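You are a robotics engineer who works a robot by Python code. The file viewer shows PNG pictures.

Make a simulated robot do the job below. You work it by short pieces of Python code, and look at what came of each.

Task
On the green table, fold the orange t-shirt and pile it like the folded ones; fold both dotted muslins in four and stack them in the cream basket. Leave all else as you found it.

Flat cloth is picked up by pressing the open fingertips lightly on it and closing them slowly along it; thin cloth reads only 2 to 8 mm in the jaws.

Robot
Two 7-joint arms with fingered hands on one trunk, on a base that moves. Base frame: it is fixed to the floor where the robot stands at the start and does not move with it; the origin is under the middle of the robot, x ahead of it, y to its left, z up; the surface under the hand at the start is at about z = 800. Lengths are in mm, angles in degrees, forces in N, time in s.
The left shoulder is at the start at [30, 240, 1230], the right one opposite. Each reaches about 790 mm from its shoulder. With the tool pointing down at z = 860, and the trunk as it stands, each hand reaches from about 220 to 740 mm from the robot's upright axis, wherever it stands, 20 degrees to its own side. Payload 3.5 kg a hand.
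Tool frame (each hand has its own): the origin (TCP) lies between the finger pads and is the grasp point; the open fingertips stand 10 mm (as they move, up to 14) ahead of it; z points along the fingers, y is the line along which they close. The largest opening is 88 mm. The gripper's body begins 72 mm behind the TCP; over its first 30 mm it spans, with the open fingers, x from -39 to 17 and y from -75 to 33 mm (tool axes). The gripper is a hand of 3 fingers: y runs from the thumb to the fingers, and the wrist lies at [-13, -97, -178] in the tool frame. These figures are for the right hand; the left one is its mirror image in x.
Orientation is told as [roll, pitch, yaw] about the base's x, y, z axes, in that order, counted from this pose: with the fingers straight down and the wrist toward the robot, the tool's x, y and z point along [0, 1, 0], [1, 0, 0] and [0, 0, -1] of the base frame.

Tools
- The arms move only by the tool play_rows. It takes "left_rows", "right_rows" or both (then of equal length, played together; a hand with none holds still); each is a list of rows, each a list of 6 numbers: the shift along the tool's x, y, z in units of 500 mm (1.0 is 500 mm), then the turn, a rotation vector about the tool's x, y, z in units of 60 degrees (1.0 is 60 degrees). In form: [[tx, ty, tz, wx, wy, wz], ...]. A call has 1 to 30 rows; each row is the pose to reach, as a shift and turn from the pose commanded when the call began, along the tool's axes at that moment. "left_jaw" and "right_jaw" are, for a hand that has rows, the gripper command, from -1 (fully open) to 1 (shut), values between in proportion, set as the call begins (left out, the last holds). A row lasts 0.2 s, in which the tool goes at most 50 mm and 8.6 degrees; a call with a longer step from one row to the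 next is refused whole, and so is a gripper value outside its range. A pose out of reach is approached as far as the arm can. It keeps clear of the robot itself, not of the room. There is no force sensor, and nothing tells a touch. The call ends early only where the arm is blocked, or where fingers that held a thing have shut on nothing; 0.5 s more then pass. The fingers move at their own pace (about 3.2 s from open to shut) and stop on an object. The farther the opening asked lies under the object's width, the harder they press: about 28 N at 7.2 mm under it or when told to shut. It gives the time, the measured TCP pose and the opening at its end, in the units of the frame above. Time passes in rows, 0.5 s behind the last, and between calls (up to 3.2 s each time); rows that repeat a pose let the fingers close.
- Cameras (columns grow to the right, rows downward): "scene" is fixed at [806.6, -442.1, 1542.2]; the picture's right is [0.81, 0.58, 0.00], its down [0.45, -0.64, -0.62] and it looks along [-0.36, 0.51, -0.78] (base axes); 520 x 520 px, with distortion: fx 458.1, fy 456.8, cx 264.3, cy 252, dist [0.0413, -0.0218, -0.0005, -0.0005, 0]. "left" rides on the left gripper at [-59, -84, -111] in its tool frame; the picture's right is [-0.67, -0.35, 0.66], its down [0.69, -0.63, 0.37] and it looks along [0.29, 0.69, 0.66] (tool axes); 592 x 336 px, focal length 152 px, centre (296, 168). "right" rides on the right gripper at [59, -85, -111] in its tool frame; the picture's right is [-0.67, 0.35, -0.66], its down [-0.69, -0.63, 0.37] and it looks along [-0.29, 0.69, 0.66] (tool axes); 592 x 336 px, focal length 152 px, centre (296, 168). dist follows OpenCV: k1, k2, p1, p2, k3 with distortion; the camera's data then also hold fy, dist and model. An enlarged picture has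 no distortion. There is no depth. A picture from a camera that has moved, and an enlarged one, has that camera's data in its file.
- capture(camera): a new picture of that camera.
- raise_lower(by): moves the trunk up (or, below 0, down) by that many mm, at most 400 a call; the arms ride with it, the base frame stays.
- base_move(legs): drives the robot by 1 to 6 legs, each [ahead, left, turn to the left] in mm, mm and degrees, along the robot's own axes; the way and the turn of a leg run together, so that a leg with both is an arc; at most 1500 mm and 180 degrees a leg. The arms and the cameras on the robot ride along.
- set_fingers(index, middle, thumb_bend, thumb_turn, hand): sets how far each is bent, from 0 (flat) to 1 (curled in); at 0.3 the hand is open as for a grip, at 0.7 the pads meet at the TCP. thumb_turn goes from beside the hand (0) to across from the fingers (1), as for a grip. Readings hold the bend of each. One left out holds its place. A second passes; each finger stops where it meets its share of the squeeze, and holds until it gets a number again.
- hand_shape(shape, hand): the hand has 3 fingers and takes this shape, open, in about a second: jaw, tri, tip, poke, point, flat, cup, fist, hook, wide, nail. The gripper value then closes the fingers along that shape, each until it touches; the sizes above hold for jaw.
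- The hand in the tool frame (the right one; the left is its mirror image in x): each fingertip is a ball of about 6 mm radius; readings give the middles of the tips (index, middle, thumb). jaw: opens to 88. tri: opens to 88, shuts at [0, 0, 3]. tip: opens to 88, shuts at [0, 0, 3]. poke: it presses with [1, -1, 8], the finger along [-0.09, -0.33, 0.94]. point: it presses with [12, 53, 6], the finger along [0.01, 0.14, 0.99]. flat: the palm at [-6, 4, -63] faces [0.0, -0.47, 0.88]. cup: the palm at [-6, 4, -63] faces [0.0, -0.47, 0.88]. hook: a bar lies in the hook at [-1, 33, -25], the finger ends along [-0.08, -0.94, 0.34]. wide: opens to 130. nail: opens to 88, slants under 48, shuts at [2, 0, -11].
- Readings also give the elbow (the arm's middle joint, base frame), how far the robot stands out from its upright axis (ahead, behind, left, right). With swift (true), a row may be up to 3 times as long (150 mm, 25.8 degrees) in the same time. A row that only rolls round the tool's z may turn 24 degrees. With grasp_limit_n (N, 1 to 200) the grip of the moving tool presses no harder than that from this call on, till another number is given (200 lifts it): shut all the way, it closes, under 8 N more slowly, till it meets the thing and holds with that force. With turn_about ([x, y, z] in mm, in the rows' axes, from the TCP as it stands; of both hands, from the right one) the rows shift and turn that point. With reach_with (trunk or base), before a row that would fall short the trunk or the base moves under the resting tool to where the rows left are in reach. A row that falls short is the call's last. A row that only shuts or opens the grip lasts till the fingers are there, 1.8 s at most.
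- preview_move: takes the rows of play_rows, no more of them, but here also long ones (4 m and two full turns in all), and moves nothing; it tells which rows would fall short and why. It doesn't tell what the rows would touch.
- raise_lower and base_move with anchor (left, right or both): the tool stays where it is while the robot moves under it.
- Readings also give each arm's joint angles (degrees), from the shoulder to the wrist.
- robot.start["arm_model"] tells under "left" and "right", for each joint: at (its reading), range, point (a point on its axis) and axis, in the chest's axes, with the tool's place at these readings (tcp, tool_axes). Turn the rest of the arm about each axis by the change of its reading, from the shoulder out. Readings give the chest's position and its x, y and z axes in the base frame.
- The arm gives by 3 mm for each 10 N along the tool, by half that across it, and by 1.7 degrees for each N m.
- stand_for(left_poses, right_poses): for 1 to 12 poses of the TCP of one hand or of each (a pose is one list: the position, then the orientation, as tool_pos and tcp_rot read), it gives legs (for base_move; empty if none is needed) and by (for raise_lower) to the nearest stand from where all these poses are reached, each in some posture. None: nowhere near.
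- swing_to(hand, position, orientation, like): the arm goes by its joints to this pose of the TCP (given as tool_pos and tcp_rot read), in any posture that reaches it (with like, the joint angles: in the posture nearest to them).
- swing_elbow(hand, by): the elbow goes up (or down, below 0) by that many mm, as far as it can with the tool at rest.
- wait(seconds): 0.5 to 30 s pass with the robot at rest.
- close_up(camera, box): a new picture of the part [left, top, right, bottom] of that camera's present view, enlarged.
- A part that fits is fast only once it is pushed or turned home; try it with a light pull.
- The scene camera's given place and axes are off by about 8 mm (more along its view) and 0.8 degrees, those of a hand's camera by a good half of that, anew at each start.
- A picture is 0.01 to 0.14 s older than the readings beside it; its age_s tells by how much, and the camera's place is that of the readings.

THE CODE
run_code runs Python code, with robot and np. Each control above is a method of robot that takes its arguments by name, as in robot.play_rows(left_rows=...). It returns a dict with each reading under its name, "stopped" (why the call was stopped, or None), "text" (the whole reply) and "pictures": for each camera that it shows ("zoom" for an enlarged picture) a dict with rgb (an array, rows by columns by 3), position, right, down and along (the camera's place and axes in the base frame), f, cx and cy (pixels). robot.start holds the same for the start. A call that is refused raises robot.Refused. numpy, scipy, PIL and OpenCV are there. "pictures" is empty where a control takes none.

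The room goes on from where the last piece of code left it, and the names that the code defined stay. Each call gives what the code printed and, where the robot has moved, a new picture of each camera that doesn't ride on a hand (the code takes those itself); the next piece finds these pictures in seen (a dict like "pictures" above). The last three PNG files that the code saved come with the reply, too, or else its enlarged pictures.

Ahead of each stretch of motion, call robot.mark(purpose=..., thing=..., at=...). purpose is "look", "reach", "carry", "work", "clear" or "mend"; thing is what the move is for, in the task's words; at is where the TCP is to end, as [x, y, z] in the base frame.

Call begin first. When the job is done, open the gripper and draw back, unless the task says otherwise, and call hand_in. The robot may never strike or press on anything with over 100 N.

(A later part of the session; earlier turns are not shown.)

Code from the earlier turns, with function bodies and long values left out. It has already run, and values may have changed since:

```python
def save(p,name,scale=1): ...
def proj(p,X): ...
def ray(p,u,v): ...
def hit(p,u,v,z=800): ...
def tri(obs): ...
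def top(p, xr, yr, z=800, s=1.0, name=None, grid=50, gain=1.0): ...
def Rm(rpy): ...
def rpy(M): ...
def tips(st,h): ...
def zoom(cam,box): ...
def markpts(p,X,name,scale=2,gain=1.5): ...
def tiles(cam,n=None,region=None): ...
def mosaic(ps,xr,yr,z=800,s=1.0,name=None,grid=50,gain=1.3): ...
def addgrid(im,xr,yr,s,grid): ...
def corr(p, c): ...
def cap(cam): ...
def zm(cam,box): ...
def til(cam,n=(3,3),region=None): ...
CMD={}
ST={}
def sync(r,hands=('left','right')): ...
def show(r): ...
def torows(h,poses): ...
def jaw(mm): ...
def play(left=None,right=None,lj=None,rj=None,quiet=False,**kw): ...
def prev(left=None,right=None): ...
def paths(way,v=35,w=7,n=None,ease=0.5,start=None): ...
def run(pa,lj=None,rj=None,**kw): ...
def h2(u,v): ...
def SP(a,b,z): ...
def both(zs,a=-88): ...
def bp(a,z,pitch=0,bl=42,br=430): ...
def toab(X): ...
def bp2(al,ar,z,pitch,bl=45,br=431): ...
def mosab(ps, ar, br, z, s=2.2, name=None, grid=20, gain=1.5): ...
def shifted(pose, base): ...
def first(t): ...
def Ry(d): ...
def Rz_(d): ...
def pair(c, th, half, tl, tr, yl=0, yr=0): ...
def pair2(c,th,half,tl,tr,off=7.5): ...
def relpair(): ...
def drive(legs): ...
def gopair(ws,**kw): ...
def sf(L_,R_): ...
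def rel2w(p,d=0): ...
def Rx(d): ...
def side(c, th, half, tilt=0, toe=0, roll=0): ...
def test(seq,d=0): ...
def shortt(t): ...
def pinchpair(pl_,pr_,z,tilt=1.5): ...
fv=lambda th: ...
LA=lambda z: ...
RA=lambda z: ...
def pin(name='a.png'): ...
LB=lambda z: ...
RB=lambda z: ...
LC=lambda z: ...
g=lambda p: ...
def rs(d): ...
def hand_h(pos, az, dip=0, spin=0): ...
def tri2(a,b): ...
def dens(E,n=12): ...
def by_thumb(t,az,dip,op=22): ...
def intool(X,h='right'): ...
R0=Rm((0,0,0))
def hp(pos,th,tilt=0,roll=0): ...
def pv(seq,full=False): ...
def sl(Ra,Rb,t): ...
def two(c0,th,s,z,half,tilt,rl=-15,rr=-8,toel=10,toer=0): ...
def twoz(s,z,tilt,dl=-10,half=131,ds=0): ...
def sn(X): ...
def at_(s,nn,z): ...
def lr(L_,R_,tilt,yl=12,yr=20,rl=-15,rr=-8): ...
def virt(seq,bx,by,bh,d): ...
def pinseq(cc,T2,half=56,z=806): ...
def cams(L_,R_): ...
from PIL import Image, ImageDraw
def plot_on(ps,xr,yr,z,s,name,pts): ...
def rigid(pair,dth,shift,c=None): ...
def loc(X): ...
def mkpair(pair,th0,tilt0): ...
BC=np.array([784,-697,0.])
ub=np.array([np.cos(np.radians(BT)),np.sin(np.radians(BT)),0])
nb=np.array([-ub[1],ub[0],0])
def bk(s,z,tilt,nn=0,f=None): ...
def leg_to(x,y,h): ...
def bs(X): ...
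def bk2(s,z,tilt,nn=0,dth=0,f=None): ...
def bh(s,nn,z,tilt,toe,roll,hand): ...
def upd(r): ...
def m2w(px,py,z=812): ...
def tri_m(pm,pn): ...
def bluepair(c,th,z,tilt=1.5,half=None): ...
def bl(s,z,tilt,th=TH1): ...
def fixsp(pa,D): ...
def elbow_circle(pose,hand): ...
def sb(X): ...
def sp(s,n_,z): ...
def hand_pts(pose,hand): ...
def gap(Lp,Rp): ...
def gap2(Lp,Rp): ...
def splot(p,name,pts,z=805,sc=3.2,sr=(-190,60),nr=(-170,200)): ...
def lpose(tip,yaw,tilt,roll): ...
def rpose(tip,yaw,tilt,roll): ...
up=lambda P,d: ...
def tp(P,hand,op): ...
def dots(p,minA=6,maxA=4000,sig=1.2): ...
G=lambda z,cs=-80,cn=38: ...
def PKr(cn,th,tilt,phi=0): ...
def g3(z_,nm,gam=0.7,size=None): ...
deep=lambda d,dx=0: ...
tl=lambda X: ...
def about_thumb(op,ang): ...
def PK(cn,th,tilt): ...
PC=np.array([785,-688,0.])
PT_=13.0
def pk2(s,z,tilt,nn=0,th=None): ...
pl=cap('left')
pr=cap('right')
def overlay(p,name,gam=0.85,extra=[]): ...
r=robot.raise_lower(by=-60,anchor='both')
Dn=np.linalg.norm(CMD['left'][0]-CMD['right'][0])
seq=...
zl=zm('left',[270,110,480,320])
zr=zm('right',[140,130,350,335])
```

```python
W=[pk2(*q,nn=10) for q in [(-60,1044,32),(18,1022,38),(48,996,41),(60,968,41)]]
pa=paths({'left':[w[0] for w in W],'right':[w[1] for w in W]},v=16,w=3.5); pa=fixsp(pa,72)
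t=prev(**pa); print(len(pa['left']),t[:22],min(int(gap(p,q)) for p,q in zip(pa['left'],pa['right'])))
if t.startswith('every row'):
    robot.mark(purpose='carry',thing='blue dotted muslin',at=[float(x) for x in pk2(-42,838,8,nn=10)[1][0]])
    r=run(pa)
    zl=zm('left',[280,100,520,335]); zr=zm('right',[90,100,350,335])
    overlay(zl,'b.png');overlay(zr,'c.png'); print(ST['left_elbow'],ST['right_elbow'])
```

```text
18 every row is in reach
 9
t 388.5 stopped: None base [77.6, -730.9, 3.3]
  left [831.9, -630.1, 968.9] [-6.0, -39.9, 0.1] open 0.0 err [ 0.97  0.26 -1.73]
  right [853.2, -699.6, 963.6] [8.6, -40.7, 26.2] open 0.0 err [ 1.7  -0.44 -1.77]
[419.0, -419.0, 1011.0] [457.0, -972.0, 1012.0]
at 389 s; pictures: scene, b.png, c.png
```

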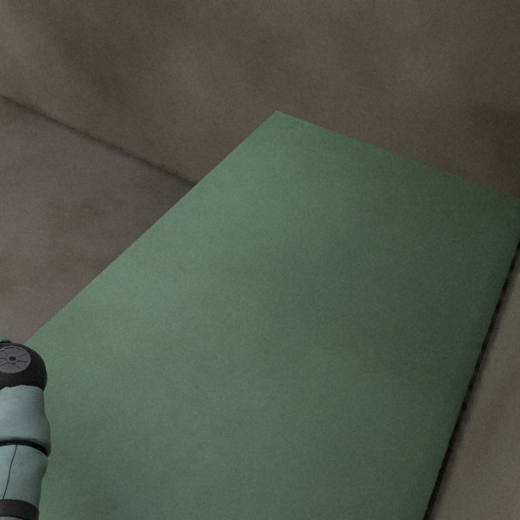

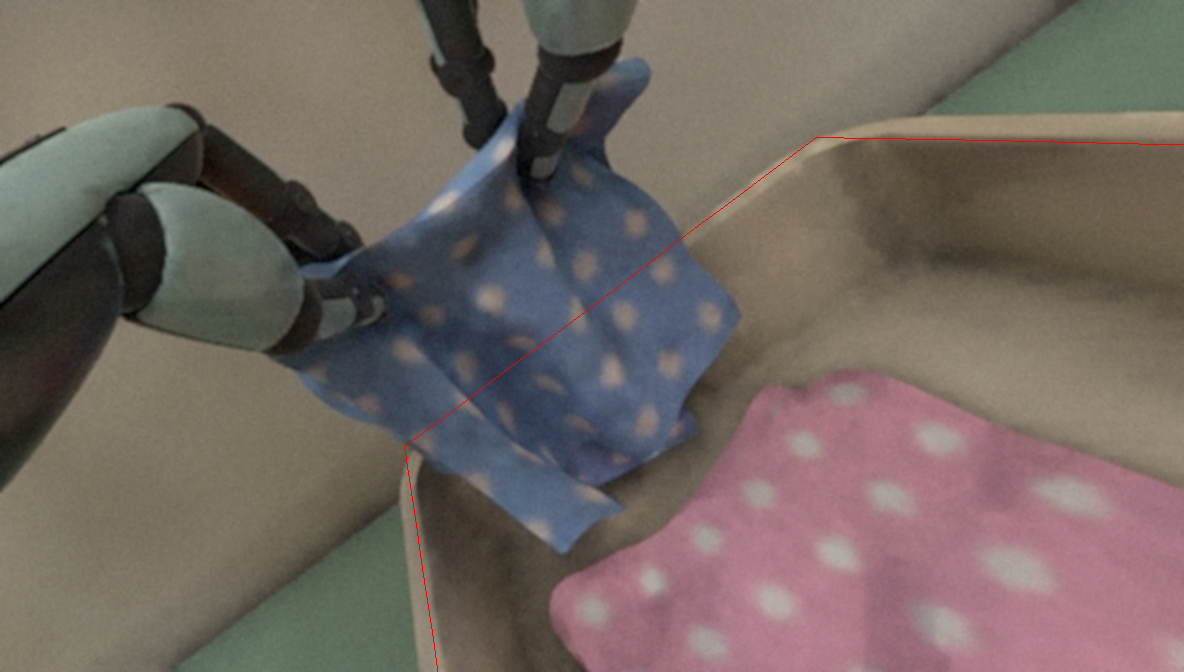

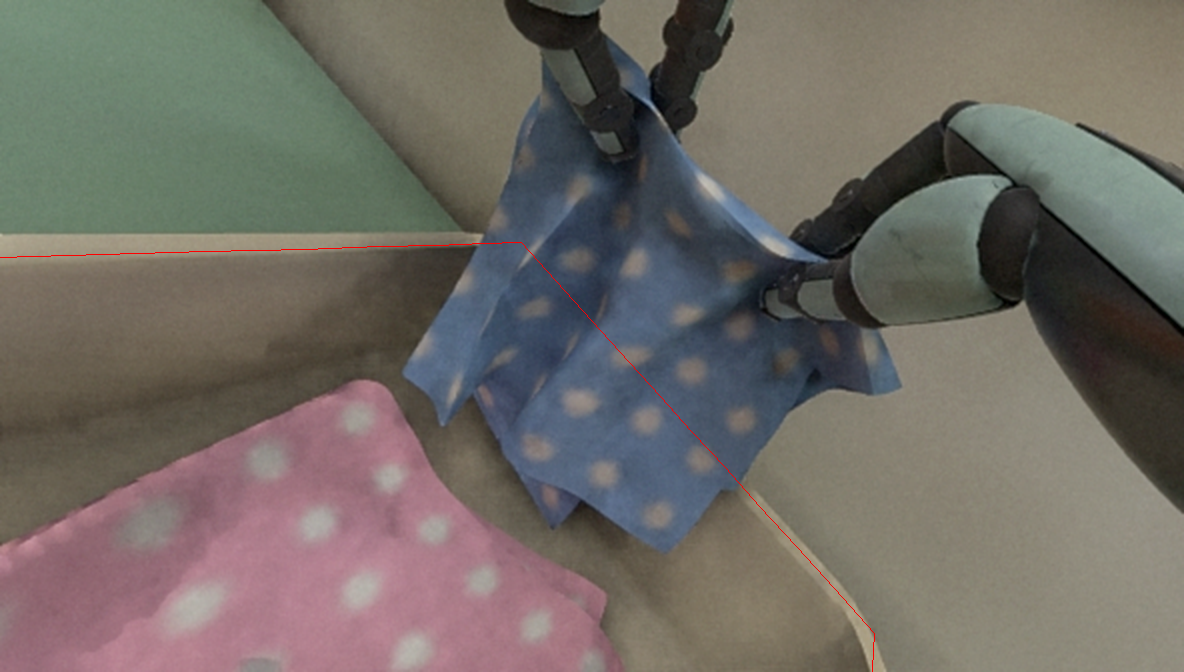

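```python
Zp=Rz_(PT_)
def pf(X): return np.round(Zp.T@(np.array(X)-PC))
PT={'thumbOuter':[(zl,742,315),(zr,667,553)],'E':[(zl,698,435),(zr,553,530)],'C':[(zl,625,510),(zr,443,426)],'D':[(zl,565,553),(zr,403,373)],
'c11r2':[(zl,647,422),(zr,537,448)],'c11r1':[(zl,670,364),(zr,603,474)],'c11r0':[(zl,709,316),(zr,657,515)],
'pinkFL':[(zl,555,590),(zr,368,381)],'pinkFR':[(zl,770,386),(zr,607,598)],'pd1':[(zl,592,609),(zr,357,417)],'pd2':[(zl,652,581),(zr,389,477)],'pd3':[(zl,707,539),(zr,433,529)],'pd4':[(zl,759,493),(zr,482,580)],'pd5':[(zl,803,444),(zr,536,625)],'pd6':[(zl,846,394),(zr,592,662)],
'pe1':[(zl,707,642),(zr,317,522)],'pe2':[(zl,775,601),(zr,361,590)],'pe3':[(zl,837,552),(zr,411,651)]}
for k,o in PT.items():
    X,e=tri([(p,*h2(u,v)) for p,u,v in o]); print(k,'pink frame',pf(X),'basket',np.round(bs(X)),np.round(e,1))
print('fingOuter?',[ (np.round(bs(hit(zr,*h2(735,490),z)))) for z in (850,860,870)])
pl=cap('left');pr=cap('right')
mosaic([pl,pr],(640,930),(-840,-550),z=815,s=3,name='a.png',grid=50)
```

```text
thumbOuter pink frame [ 70. -55. 854.] basket [ 79. -34. 854.] [0.6 0.6]
E pink frame [ 90. -18. 806.] basket [ 94.   6. 806.] [0.8 0.8]
C pink frame [ 45.  29. 858.] basket [ 41.  45. 858.] [1. 1.]
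D pink frame [ 51.  53. 855.] basket [ 43.  70. 855.] [1.2 1.2]
c11r2 pink frame [ 54.   3. 865.] basket [ 54.  21. 865.] [0.8 0.8]
c11r1 pink frame [ 62. -19. 866.] basket [ 66.   0. 866.] [0.6 0.6]
c11r0 pink frame [ 65. -43. 866.] basket [ 73. -23. 866.] [0.2 0.2]
pinkFL pink frame [ 61.  67. 834.] basket [ 51.  85. 834.] [0.2 0.2]
pinkFR pink frame [ 82. -52. 810.] basket [ 90. -29. 810.] [1. 1.]
pd1 pink frame [ 59.  61. 821.] basket [ 50.  79. 821.] [0.9 0.9]
pd2 pink frame [ 59.  39. 813.] basket [ 54.  57. 813.] [0.9 0.9]
pd3 pink frame [ 57.  14. 813.] basket [ 56.  32. 813.] [1. 1.]
pd4 pink frame [ 56. -11. 814.] basket [ 58.   7. 814.] [0.9 0.9]
pd5 pink frame [ 57. -35. 814.] basket [ 63. -16. 814.] [0.8 0.8]
pd6 pink frame [ 53. -56. 822.] basket [ 63. -38. 822.] [1.3 1.3]
pe1 pink frame [ 36.  38. 816.] basket [ 31.  52. 816.] [0.9 0.9]
pe2 pink frame [ 35.  14. 811.] basket [ 34.  28. 811.] [1. 1.]
pe3 pink frame [ 32. -10. 813.] basket [ 35.   5. 813.] [0.9 0.9]
fingOuter? [array([136., -43., 850.]), array([121., -42., 860.]), array([107., -40., 870.])]
at 389 s; pictures: a.png
```

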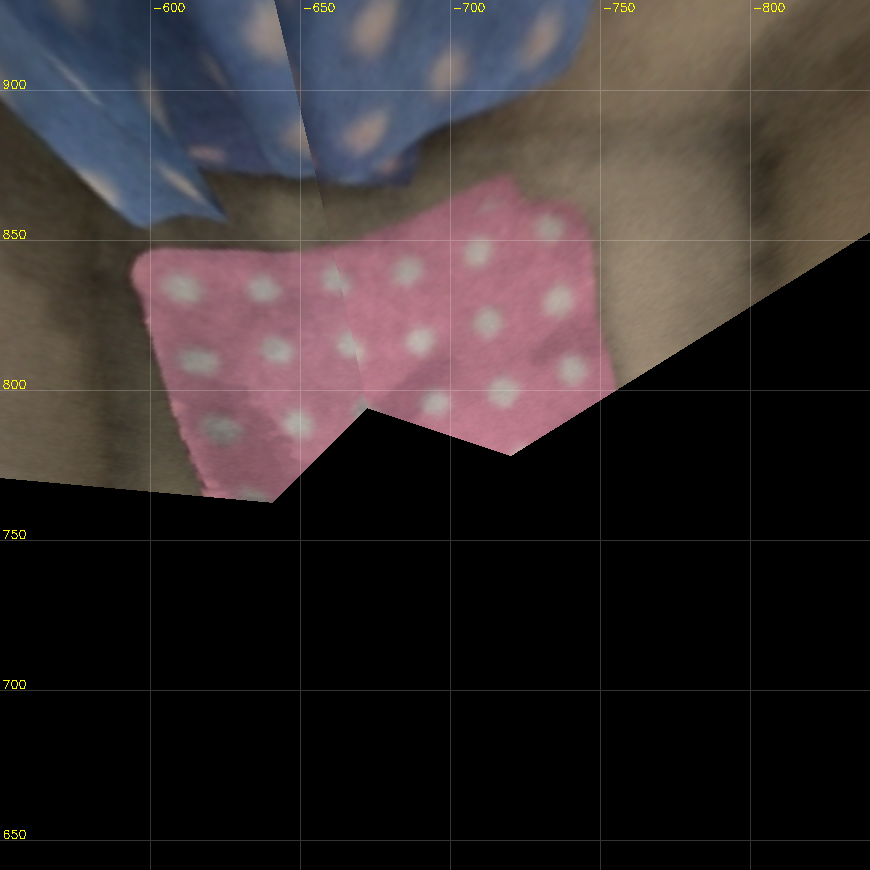

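```python
W=[pk2(56,975,41,nn=-8),pk2(54,972,41,nn=-28),pk2(55,958,41,nn=-24),pk2(58,944,41,nn=-4),pk2(62,933,41,nn=13)]
pa=paths({'left':[w[0] for w in W],'right':[w[1] for w in W]},v=9,w=3.5); pa=fixsp(pa,72)
t=prev(**pa); print(len(pa['left']),t[:22],min(int(gap(p,q)) for p,q in zip(pa['left'],pa['right'])))
if t.startswith('every row'):
    r=run(pa)
    zl=zm('left',[280,100,500,320]); zr=zm('right',[110,100,350,320])
    overlay(zl,'b.png',0.75);overlay(zr,'c.png',0.75)
```

```text
14 every row is in reach
 10
t 392.3 stopped: None base [77.6, -730.9, 3.3]
  left [833.2, -627.3, 934.7] [-6.0, -40.0, 0.1] open 0.0 err [ 1.   -0.31 -0.93]
  right [854.9, -696.3, 928.9] [8.6, -40.7, 26.2] open 0.0 err [ 2.13 -0.52 -1.47]
at 392 s; pictures: scene, b.png, c.png
```

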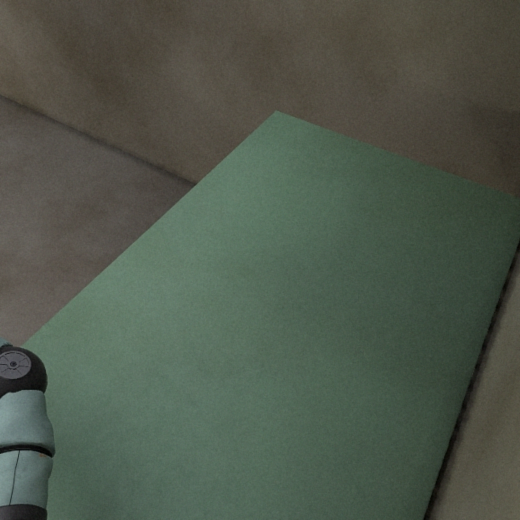

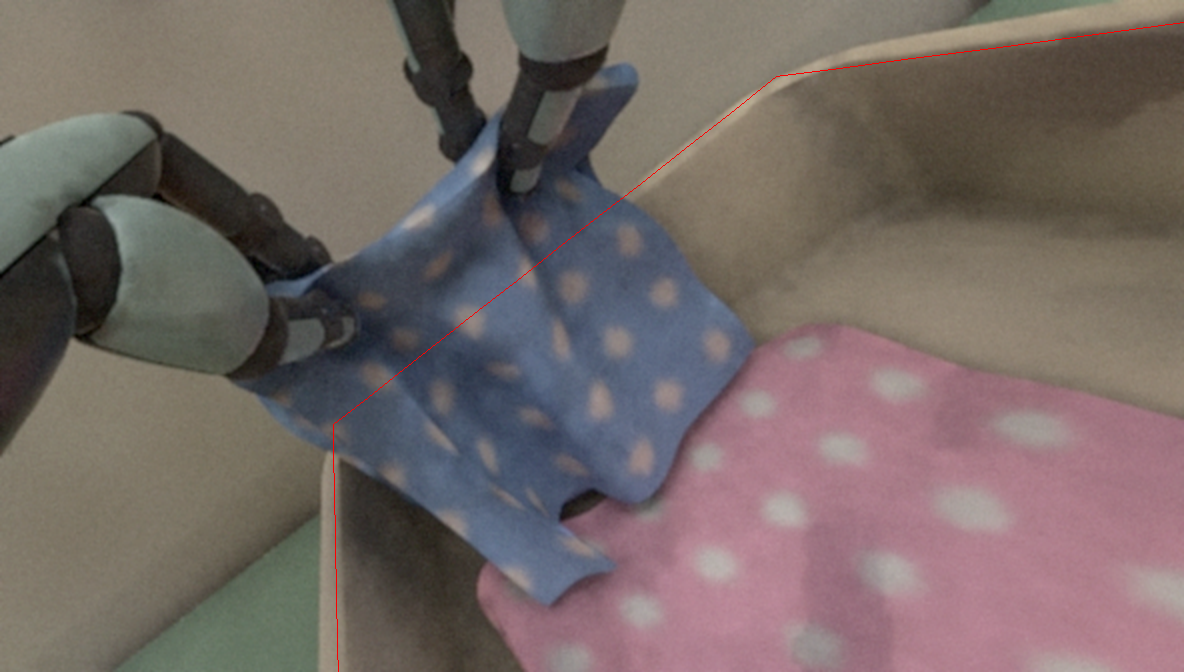

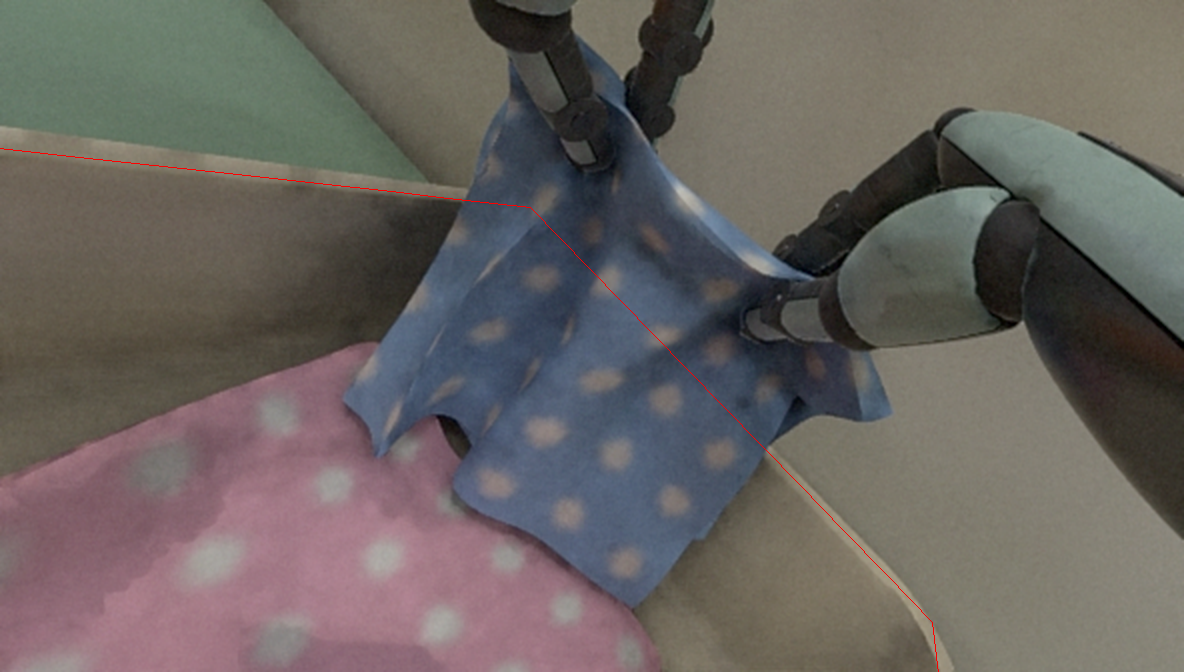

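```python
PT={'thumbOuter':[(zl,756,345),(zr,633,608)],'C':[(zl,616,567),(zr,379,457)],'D':[(zl,548,606),(zr,343,400)],
'c11r2':[(zl,641,458),(zr,495,484)],'c11r1':[(zl,668,396),(zr,568,513)],'c11r0':[(zl,717,344),(zr,625,563)],'valley':[(zl,585,490),(zr,445,415)],'bul':[(zl,640,503),(zr,455,495)],
'c9r2':[(zl,561,341),(zr,600,379)],'c10r2':[(zl,599,401),(zr,545,431)]}
for k,o in PT.items():
    X,e=tri([(p,*h2(u,v)) for p,u,v in o]); print(k,'pink frame',pf(X),np.round(e,1))
for s_,z_,t_ in [(70,934,42),(78,936,43),(84,936,44),(80,926,43)]:
    print(s_,z_,pv([pk2(s_,z_,t_,nn=13)]))
```

```text
thumbOuter pink frame [ 66. -53. 818.] [0.8 0.8]
C pink frame [ 42.  35. 823.] [1.2 1.2]
D pink frame [ 51.  59. 818.] [1.1 1.1]
c11r2 pink frame [ 54.   6. 830.] [0.8 0.8]
c11r1 pink frame [ 63. -16. 830.] [0.9 0.9]
c11r0 pink frame [ 62. -41. 831.] [0.6 0.6]
valley pink frame [ 41.  27. 848.] [0.7 0.7]
bul pink frame [ 60.  15. 812.] [0.6 0.6]
c9r2 pink frame [ 51.   2. 878.] [0.9 0.9]
c10r2 pink frame [ 53.   5. 854.] [0.7 0.7]
70 934 OK
78 936 OK
84 936 OK
80 926 OK
at 392 s; pictures: scene
```

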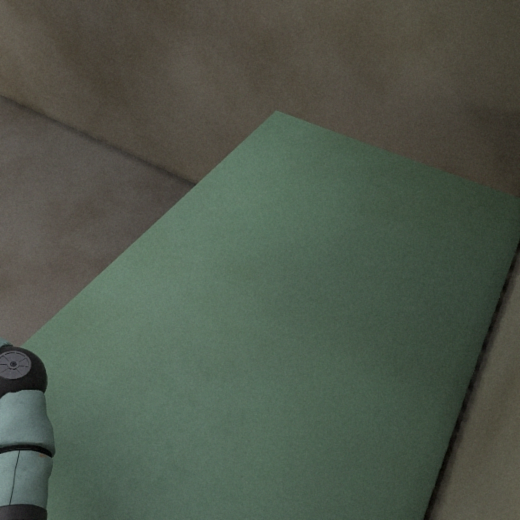

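```python
def pk3(s,z,tilt,nn=13,b=0.):
    L_,R_=pk2(s,z,tilt,nn=nn); u=Zp@np.array([1,0,0.])
    d=b*(np.array([0,0,-3.5])-2.0*u)
    return (L_[0]+d,L_[1]),(R_[0]-d,R_[1])
W=[pk3(68,940,42),pk3(78,940,43),pk3(68,932,42),pk3(48,924,38,b=.1),pk3(22,910,31,b=.3),pk3(-12,883,21,b=.6),pk3(-30,862,14,b=.9)]
pa=paths({'left':[w[0] for w in W],'right':[w[1] for w in W]},v=9,w=3); pa=fixsp(pa,72)
t=prev(**pa) if len(pa['left'])<=30 else 'long'; print(len(pa['left']),t[:22],min(int(gap(p,q)) for p,q in zip(pa['left'],pa['right'])))
if t.startswith('every row'):
    r=run(pa)
    pl=cap('left');pr=cap('right')
    zl=zm('left',[220,70,480,300]); zr=zm('right',[110,70,380,300])
    overlay(zl,'b.png',0.75);overlay(zr,'c.png',0.75); print(ST['left_elbow'],ST['right_elbow'])
```

```text
21 every row is in reach
 10
t 397.0 stopped: None base [77.6, -730.9, 3.3]
  left [742.9, -647.6, 861.4] [-12.0, -13.6, 2.8] open 0.0 err [ 0.7   0.09 -0.85]
  right [763.8, -716.7, 859.8] [15.0, -14.2, 23.4] open 0.0 err [ 0.31 -0.23 -1.95]
[398.0, -406.0, 977.0] [433.0, -1000.0, 971.0]
at 397 s; pictures: scene, b.png, c.png
```

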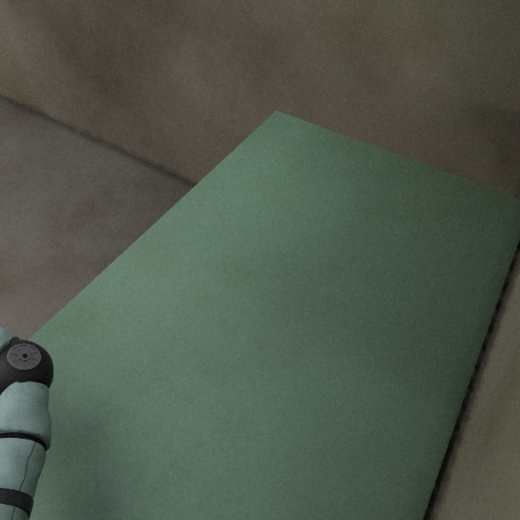

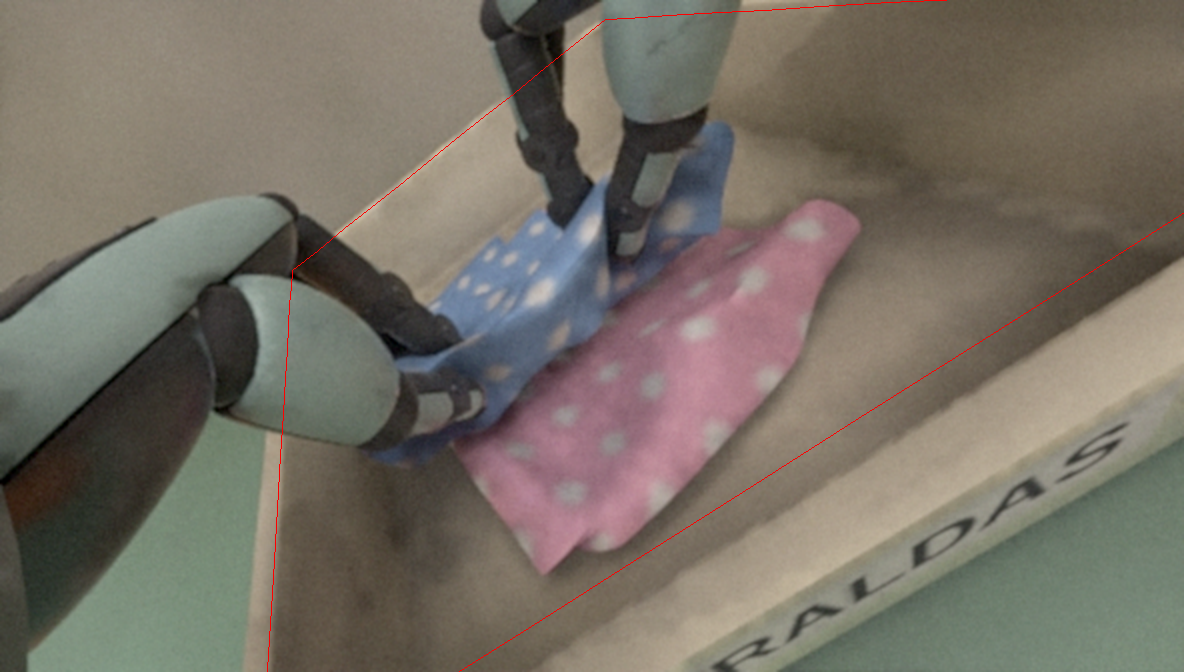

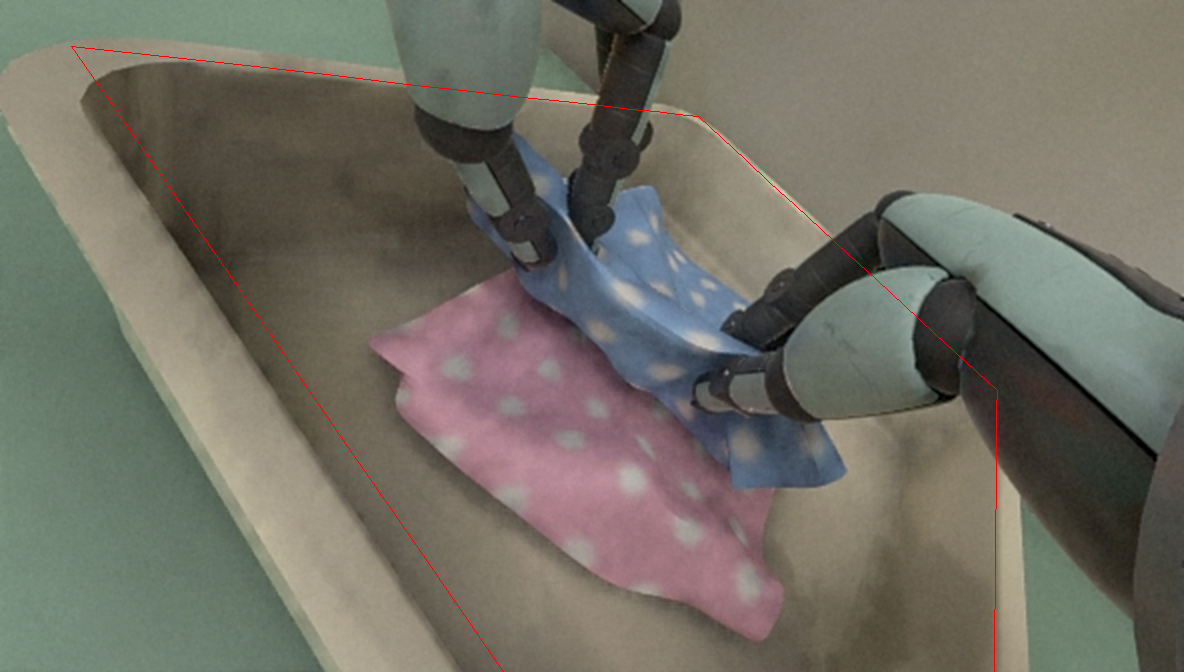

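```python
zl2=zm('left',[280,110,400,215]); zr2=zm('right',[215,110,320,240])
g3(zl2,'b.png',0.75);g3(zr2,'c.png',0.75)
PT={'pinkNL':[(zl,545,575),(zr,369,344)],'pinkNL2':[(zl,598,551),(zr,398,405)],'pinkNR':[(zl,858,222),(zr,765,640)],'pinkNR2':[(zl,820,200),(zr,782,590)],'pn':[(zl,698,328),(zr,632,479)],'pn2':[(zl,751,280),(zr,686,531)],'pn3':[(zl,803,230),(zr,748,581)],'crestR':[(zl,728,128),(zr,845,472)]}
for k,o in PT.items():
    X,e=tri([(p,*h2(u,v)) for p,u,v in o]); print(k,'pink frame',pf(X),np.round(e,1))
for nm,(p,u,v) in {'Lc1':(zl,497,238),'Lc2':(zl,540,210),'Rc':(zr,652,186)}.items():
    print(nm,[pf(hit(p,*h2(u,v),z)) for z in (810,820,830,840)])
```

```text
pinkNL pink frame [-73.  67. 814.] [0.7 0.7]
pinkNL2 pink frame [-73.  51. 800.] [0.3 0.3]
pinkNR pink frame [-63. -82. 821.] [0.4 0.4]
pinkNR2 pink frame [-58. -75. 835.] [0.9 0.9]
pn pink frame [-57. -21. 827.] [0.2 0.2]
pn2 pink frame [-58. -43. 828.] [0.1 0.1]
pn3 pink frame [-58. -67. 828.] [0.2 0.2]
crestR pink frame [-41. -66. 869.] [1.8 1.8]
Lc1 [array([ 91., -20., 810.]), array([ 75., -16., 820.]), array([ 59., -13., 830.]), array([ 43.,  -9., 840.])]
Lc2 [array([ 81., -50., 810.]), array([ 66., -44., 820.]), array([ 51., -38., 830.]), array([ 36., -32., 840.])]
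Rc [array([128.,  94., 810.]), array([110.,  86., 820.]), array([ 92.,  79., 830.]), array([ 73.,  71., 840.])]
at 397 s; pictures: b.png, c.png
```

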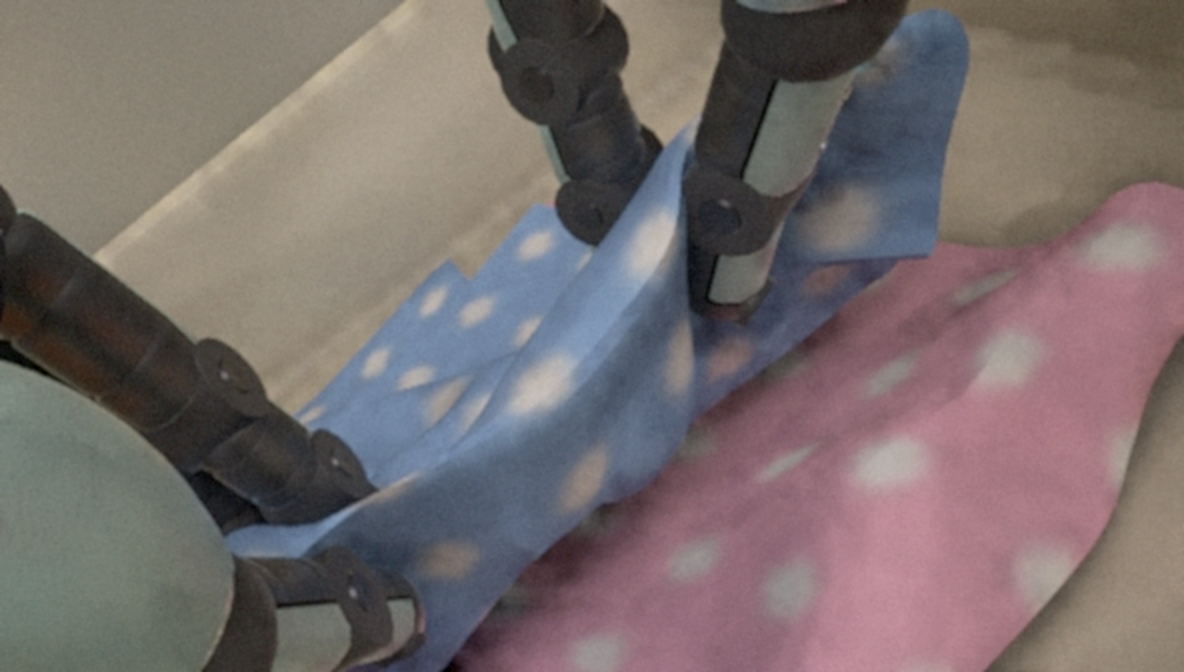

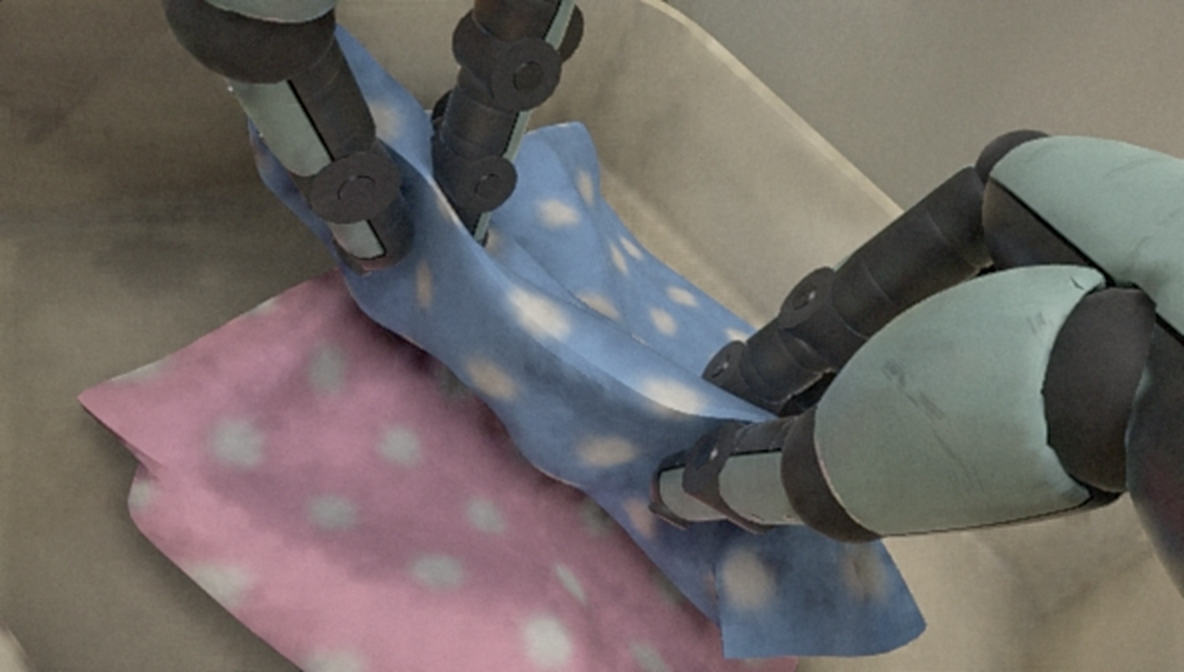

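```python
W=[pk3(-36,850,11,nn=10,b=1),pk3(-40,841,9,nn=8,b=1)]
pa=paths({'left':[w[0] for w in W],'right':[w[1] for w in W]},v=7,w=3); pa=fixsp(pa,72)
W2=[pk3(*q,nn=8,b=1) for q in [(-41,841,9),(-43,842,8),(-47,843,7),(-53,845,6),(-60,848,5),(-66,853,4),(-70,861,3),(-70,874,3),(-66,890,4),(-58,908,6),(-50,924,8),(-46,932,9)]]
print(prev(**pa)[:22],pv(W2))
r=run(pa)
robot.mark(purpose='clear',thing='blue dotted muslin',at=[float(x) for x in W2[-1][1][0]])
r=play(left=[w[0] for w in W2],right=[w[1] for w in W2],lj=jaw(30),rj=jaw(30))
pl=cap('left');pr=cap('right')
zl=zm('left',[260,120,500,335]); zr=zm('right',[100,120,340,335])
overlay(zl,'b.png',0.75);overlay(zr,'c.png',0.75)
mosaic([pl,pr],(640,930),(-840,-550),z=825,s=3,name='a.png',grid=50)
```

```text
every row is in reach
 OK
t 398.3 stopped: None base [77.6, -730.9, 3.3]
  left [734.6, -654.6, 839.7] [-12.8, -8.7, 3.1] open 0.0 err [ 0.93  0.18 -1.26]
  right [755.0, -723.6, 838.9] [15.9, -9.5, 23.1] open 0.0 err [ 0.22  0.02 -2.14]
t 401.2 stopped: None base [77.6, -730.9, 3.3]
  left [728.2, -656.0, 931.0] [-12.9, -8.9, 2.8] open 29.2 err [ 0.4   0.05 -0.96]
  right [750.0, -725.8, 931.2] [15.8, -9.2, 22.9] open 29.0 err [ 1.04 -0.74 -0.84]
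at 401 s; pictures: scene, b.png, c.png, a.png
```

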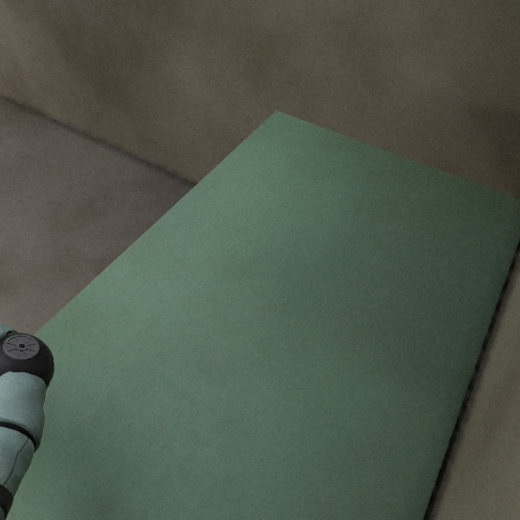

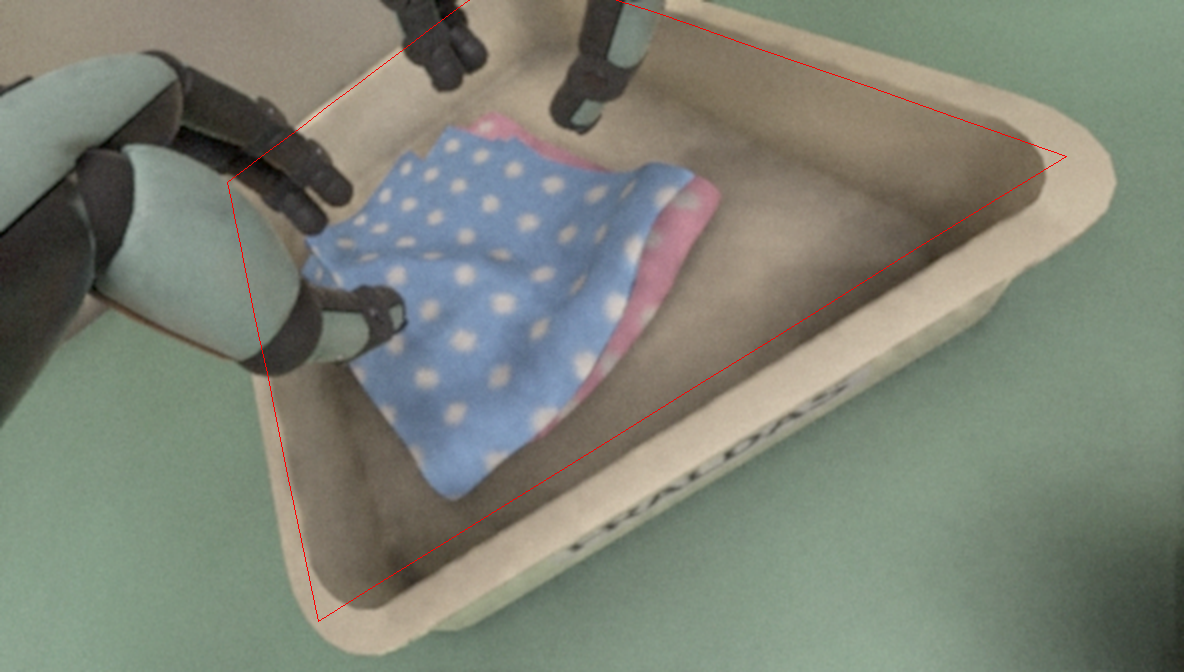

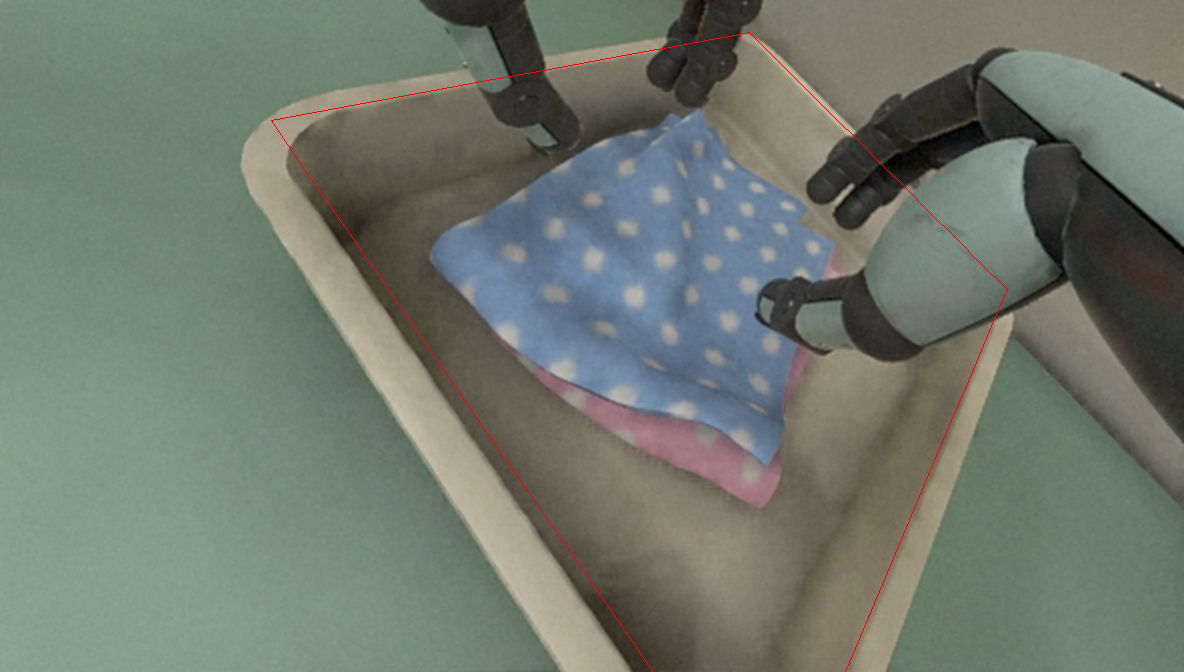

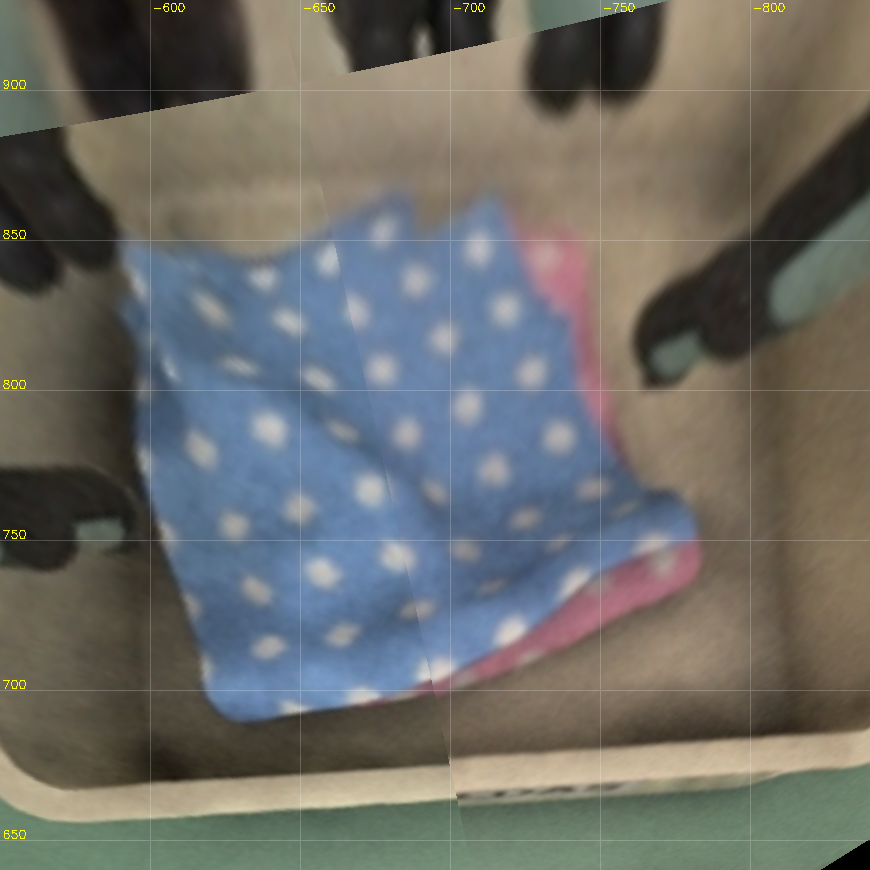

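```python
zl2=zm('left',[310,150,450,300]); zr2=zm('right',[180,148,300,290])
g3(zl2,'b.png',0.8);g3(zr2,'c.png',0.8)
DL=dots(zl2,minA=15,sig=1.5);DR=dots(zr2,minA=15,sig=1.5); print(len(DL),len(DR))
res=[]
for a in DL:
    c=[]
    for b in DR:
        X,e=tri([(zl2,a[0],a[1]),(zr2,b[0],b[1])])
        if e[0]<1.3 and 805<X[2]<862: c.append((e[0],X))
    if c: res.append(sorted(c,key=lambda t:t[0]))
for c in sorted(res,key=lambda c:-pf(c[0][1])[0]): print([ (tuple(int(v) for v in pf(X)),round(float(e),1)) for e,X in c])
PT={'NR':[(zl,693,176),(zr,768,464)],'NRtop':[(zl,655,162),(zr,785,425)],'NL':[(zl,453,500),(zr,432,252)],'FL':[(zl,305,238),(zr,697,109)],'FL2':[(zl,303,270),(zr,672,113)],'FRo':[(zl,446,127),(zr,836,244)],'E':[(zl,409,151),(zr,808,207)],
'f1':[(zl,666,197),(zr,742,438)],'f2':[(zl,634,247),(zr,683,409)],'f3':[(zl,616,305),(zr,623,393)],'f4':[(zl,583,366),(zr,563,369)],'f5':[(zl,543,417),(zr,507,332)]}
for k,o in PT.items():
    X,e=tri([(p,*h2(u,v)) for p,u,v in o]); print(k,'pink frame',pf(X),np.round(e,1))
```

```text
31 32
[((65, -38, 815), 0.3)]
[((60, -14, 814), 0.3)]
[((54, 9, 814), 0.4)]
[((51, 33, 819), 0.5)]
[((51, 54, 829), 0.4)]
[((36, -19, 817), 0.3)]
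[((31, 5, 816), 0.4)]
[((28, 27, 822), 0.4)]
[((28, 48, 833), 0.5)]
[((12, -22, 815), 0.4)]
[((7, 1, 816), 0.5)]
[((5, 22, 826), 0.4)]
[((-12, -26, 816), 0.4)]
[((-17, -3, 820), 0.5)]
[((-17, 17, 828), 0.5)]
[((-17, 41, 827), 0.5)]
[((-30, -55, 823), 0.4)]
[((-34, -31, 822), 0.5)]
[((-39, -8, 821), 0.6)]
[((-39, 63, 824), 0.6)]
[((-40, 14, 827), 0.6)]
[((-40, 39, 828), 0.6)]
[((-47, -57, 839), 0.4)]
[((-51, -35, 836), 0.5)]
[((-58, -13, 832), 0.5)]
[((-60, 12, 831), 0.6)]
[((-61, 37, 828), 0.6)]
[((-61, 60, 830), 0.7)]
NR pink frame [-66. -68. 852.] [0.8 0.8]
NRtop pink frame [-53. -67. 853.] [1.2 1.2]
NL pink frame [-79.  81. 824.] [1.8 1.8]
FL pink frame [ 60.  69. 846.] [0.1 0.1]
FL2 pink frame [ 67.  86. 822.] [0.9 0.9]
FRo pink frame [ 92. -50. 805.] [0.1 0.1]
E pink frame [ 94. -19. 811.] [0.9 0.9]
f1 pink frame [-66. -55. 853.] [0.7 0.7]
f2 pink frame [-71. -32. 852.] [0.3 0.3]
f3 pink frame [-78. -12. 846.] [0.7 0.7]
f4 pink frame [-81.  11. 833.] [0.7 0.7]
f5 pink frame [-84.  35. 834.] [0.6 0.6]
at 401 s; pictures: b.png, c.png
```

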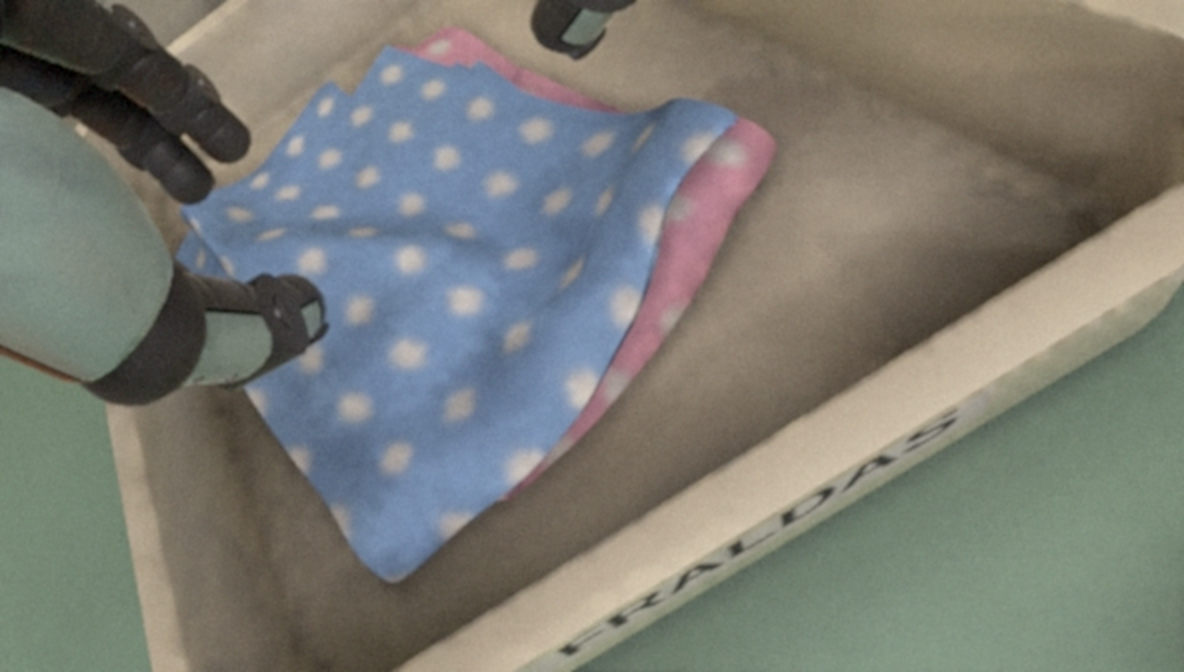

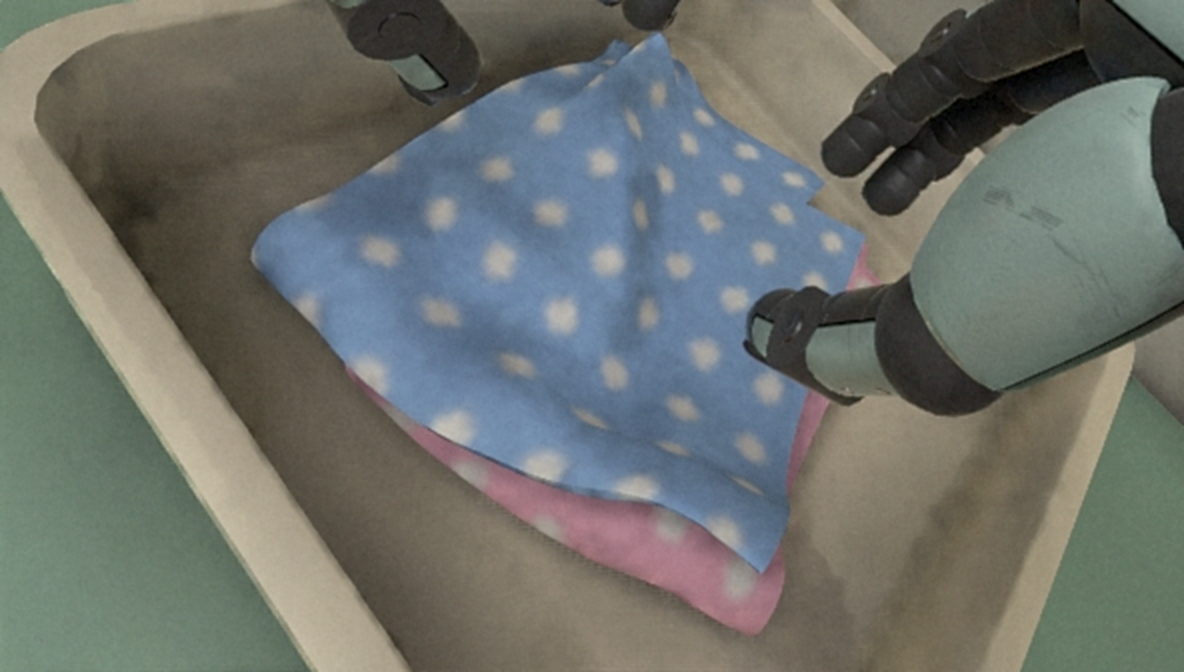

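```python
b=np.array(ST['robot x, y, heading']); Zq=Rz_(b[2]); B0=np.array([b[0],b[1],0])
Hl=(B0+Zq@np.array([500,130,1070.]),Zq@Ry(-15)@Rx(-8)@R0); Hr=(B0+Zq@np.array([500,-90,1070.]),Zq@Ry(-15)@Rx(8)@R0)
robot.mark(purpose='clear',thing='blue dotted muslin',at=[float(x) for x in Hr[0]])
r=robot.raise_lower(by=110); upd(r); sync(r); show(r); print(r['text'][:200])
pl=cap('left');pr=cap('right')
pa=paths({'left':[Hl],'right':[Hr]},v=18,w=4)
t=prev(**pa); gs=[int(gap(p,q)) for p,q in zip(pa['left'],pa['right'])]; print(len(gs),t[:22],gs)
if t.startswith('every row') and min(gs)>3:
    r=run(pa,lj=-1.0,rj=-1.0)
    pl2=cap('left');pr2=cap('right'); g3(pl2,'b.png',0.85); g3(pr2,'c.png',0.85)
    mosaic([pl2,pr2],(330,980),(-1050,-500),z=845,s=1.6,name='a.png',grid=50)
    print(ST['left_elbow'],ST['right_elbow'])
```

```text
t 403.1 stopped: None base [77.6, -730.9, 3.3]
  left [729.1, -655.9, 1039.0] [-13.1, -8.5, 2.7] open 29.2 err [0. 0. 0.]
  right [750.3, -725.5, 1039.0] [16.0, -9.0, 23.0] open 29.0 err [0. 0. 0.]
t: 403.1
left_tool_pos: [729.1, -655.9, 1039.0]
left_tcp_rot: [-13.1, -8.5, 2.7]
left_opening: 29.2
left_shape: jaw
left_bend: [0.56, 0.57, 0.57, 1.0]
left_fingertips: [[-5.4, 21.7, 3.2], [8.6, 19.7, 
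12 every row is in reach
 [15, 20, 27, 35, 43, 51, 60, 68, 76, 83, 89, 94]
t 405.9 stopped: None base [77.6, -730.9, 3.3]
  left [567.9, -573.3, 1071.3] [-8.1, -15.3, 3.2] open 81.7 err [-1.39 -0.97  1.3 ]
  right [581.6, -792.4, 1070.8] [8.1, -15.3, 3.3] open 81.3 err [-0.35 -0.43  0.8 ]
[291.0, -371.0, 1028.0] [359.0, -1065.0, 1060.0]
at 407 s; pictures: scene, b.png, c.png, a.png
```

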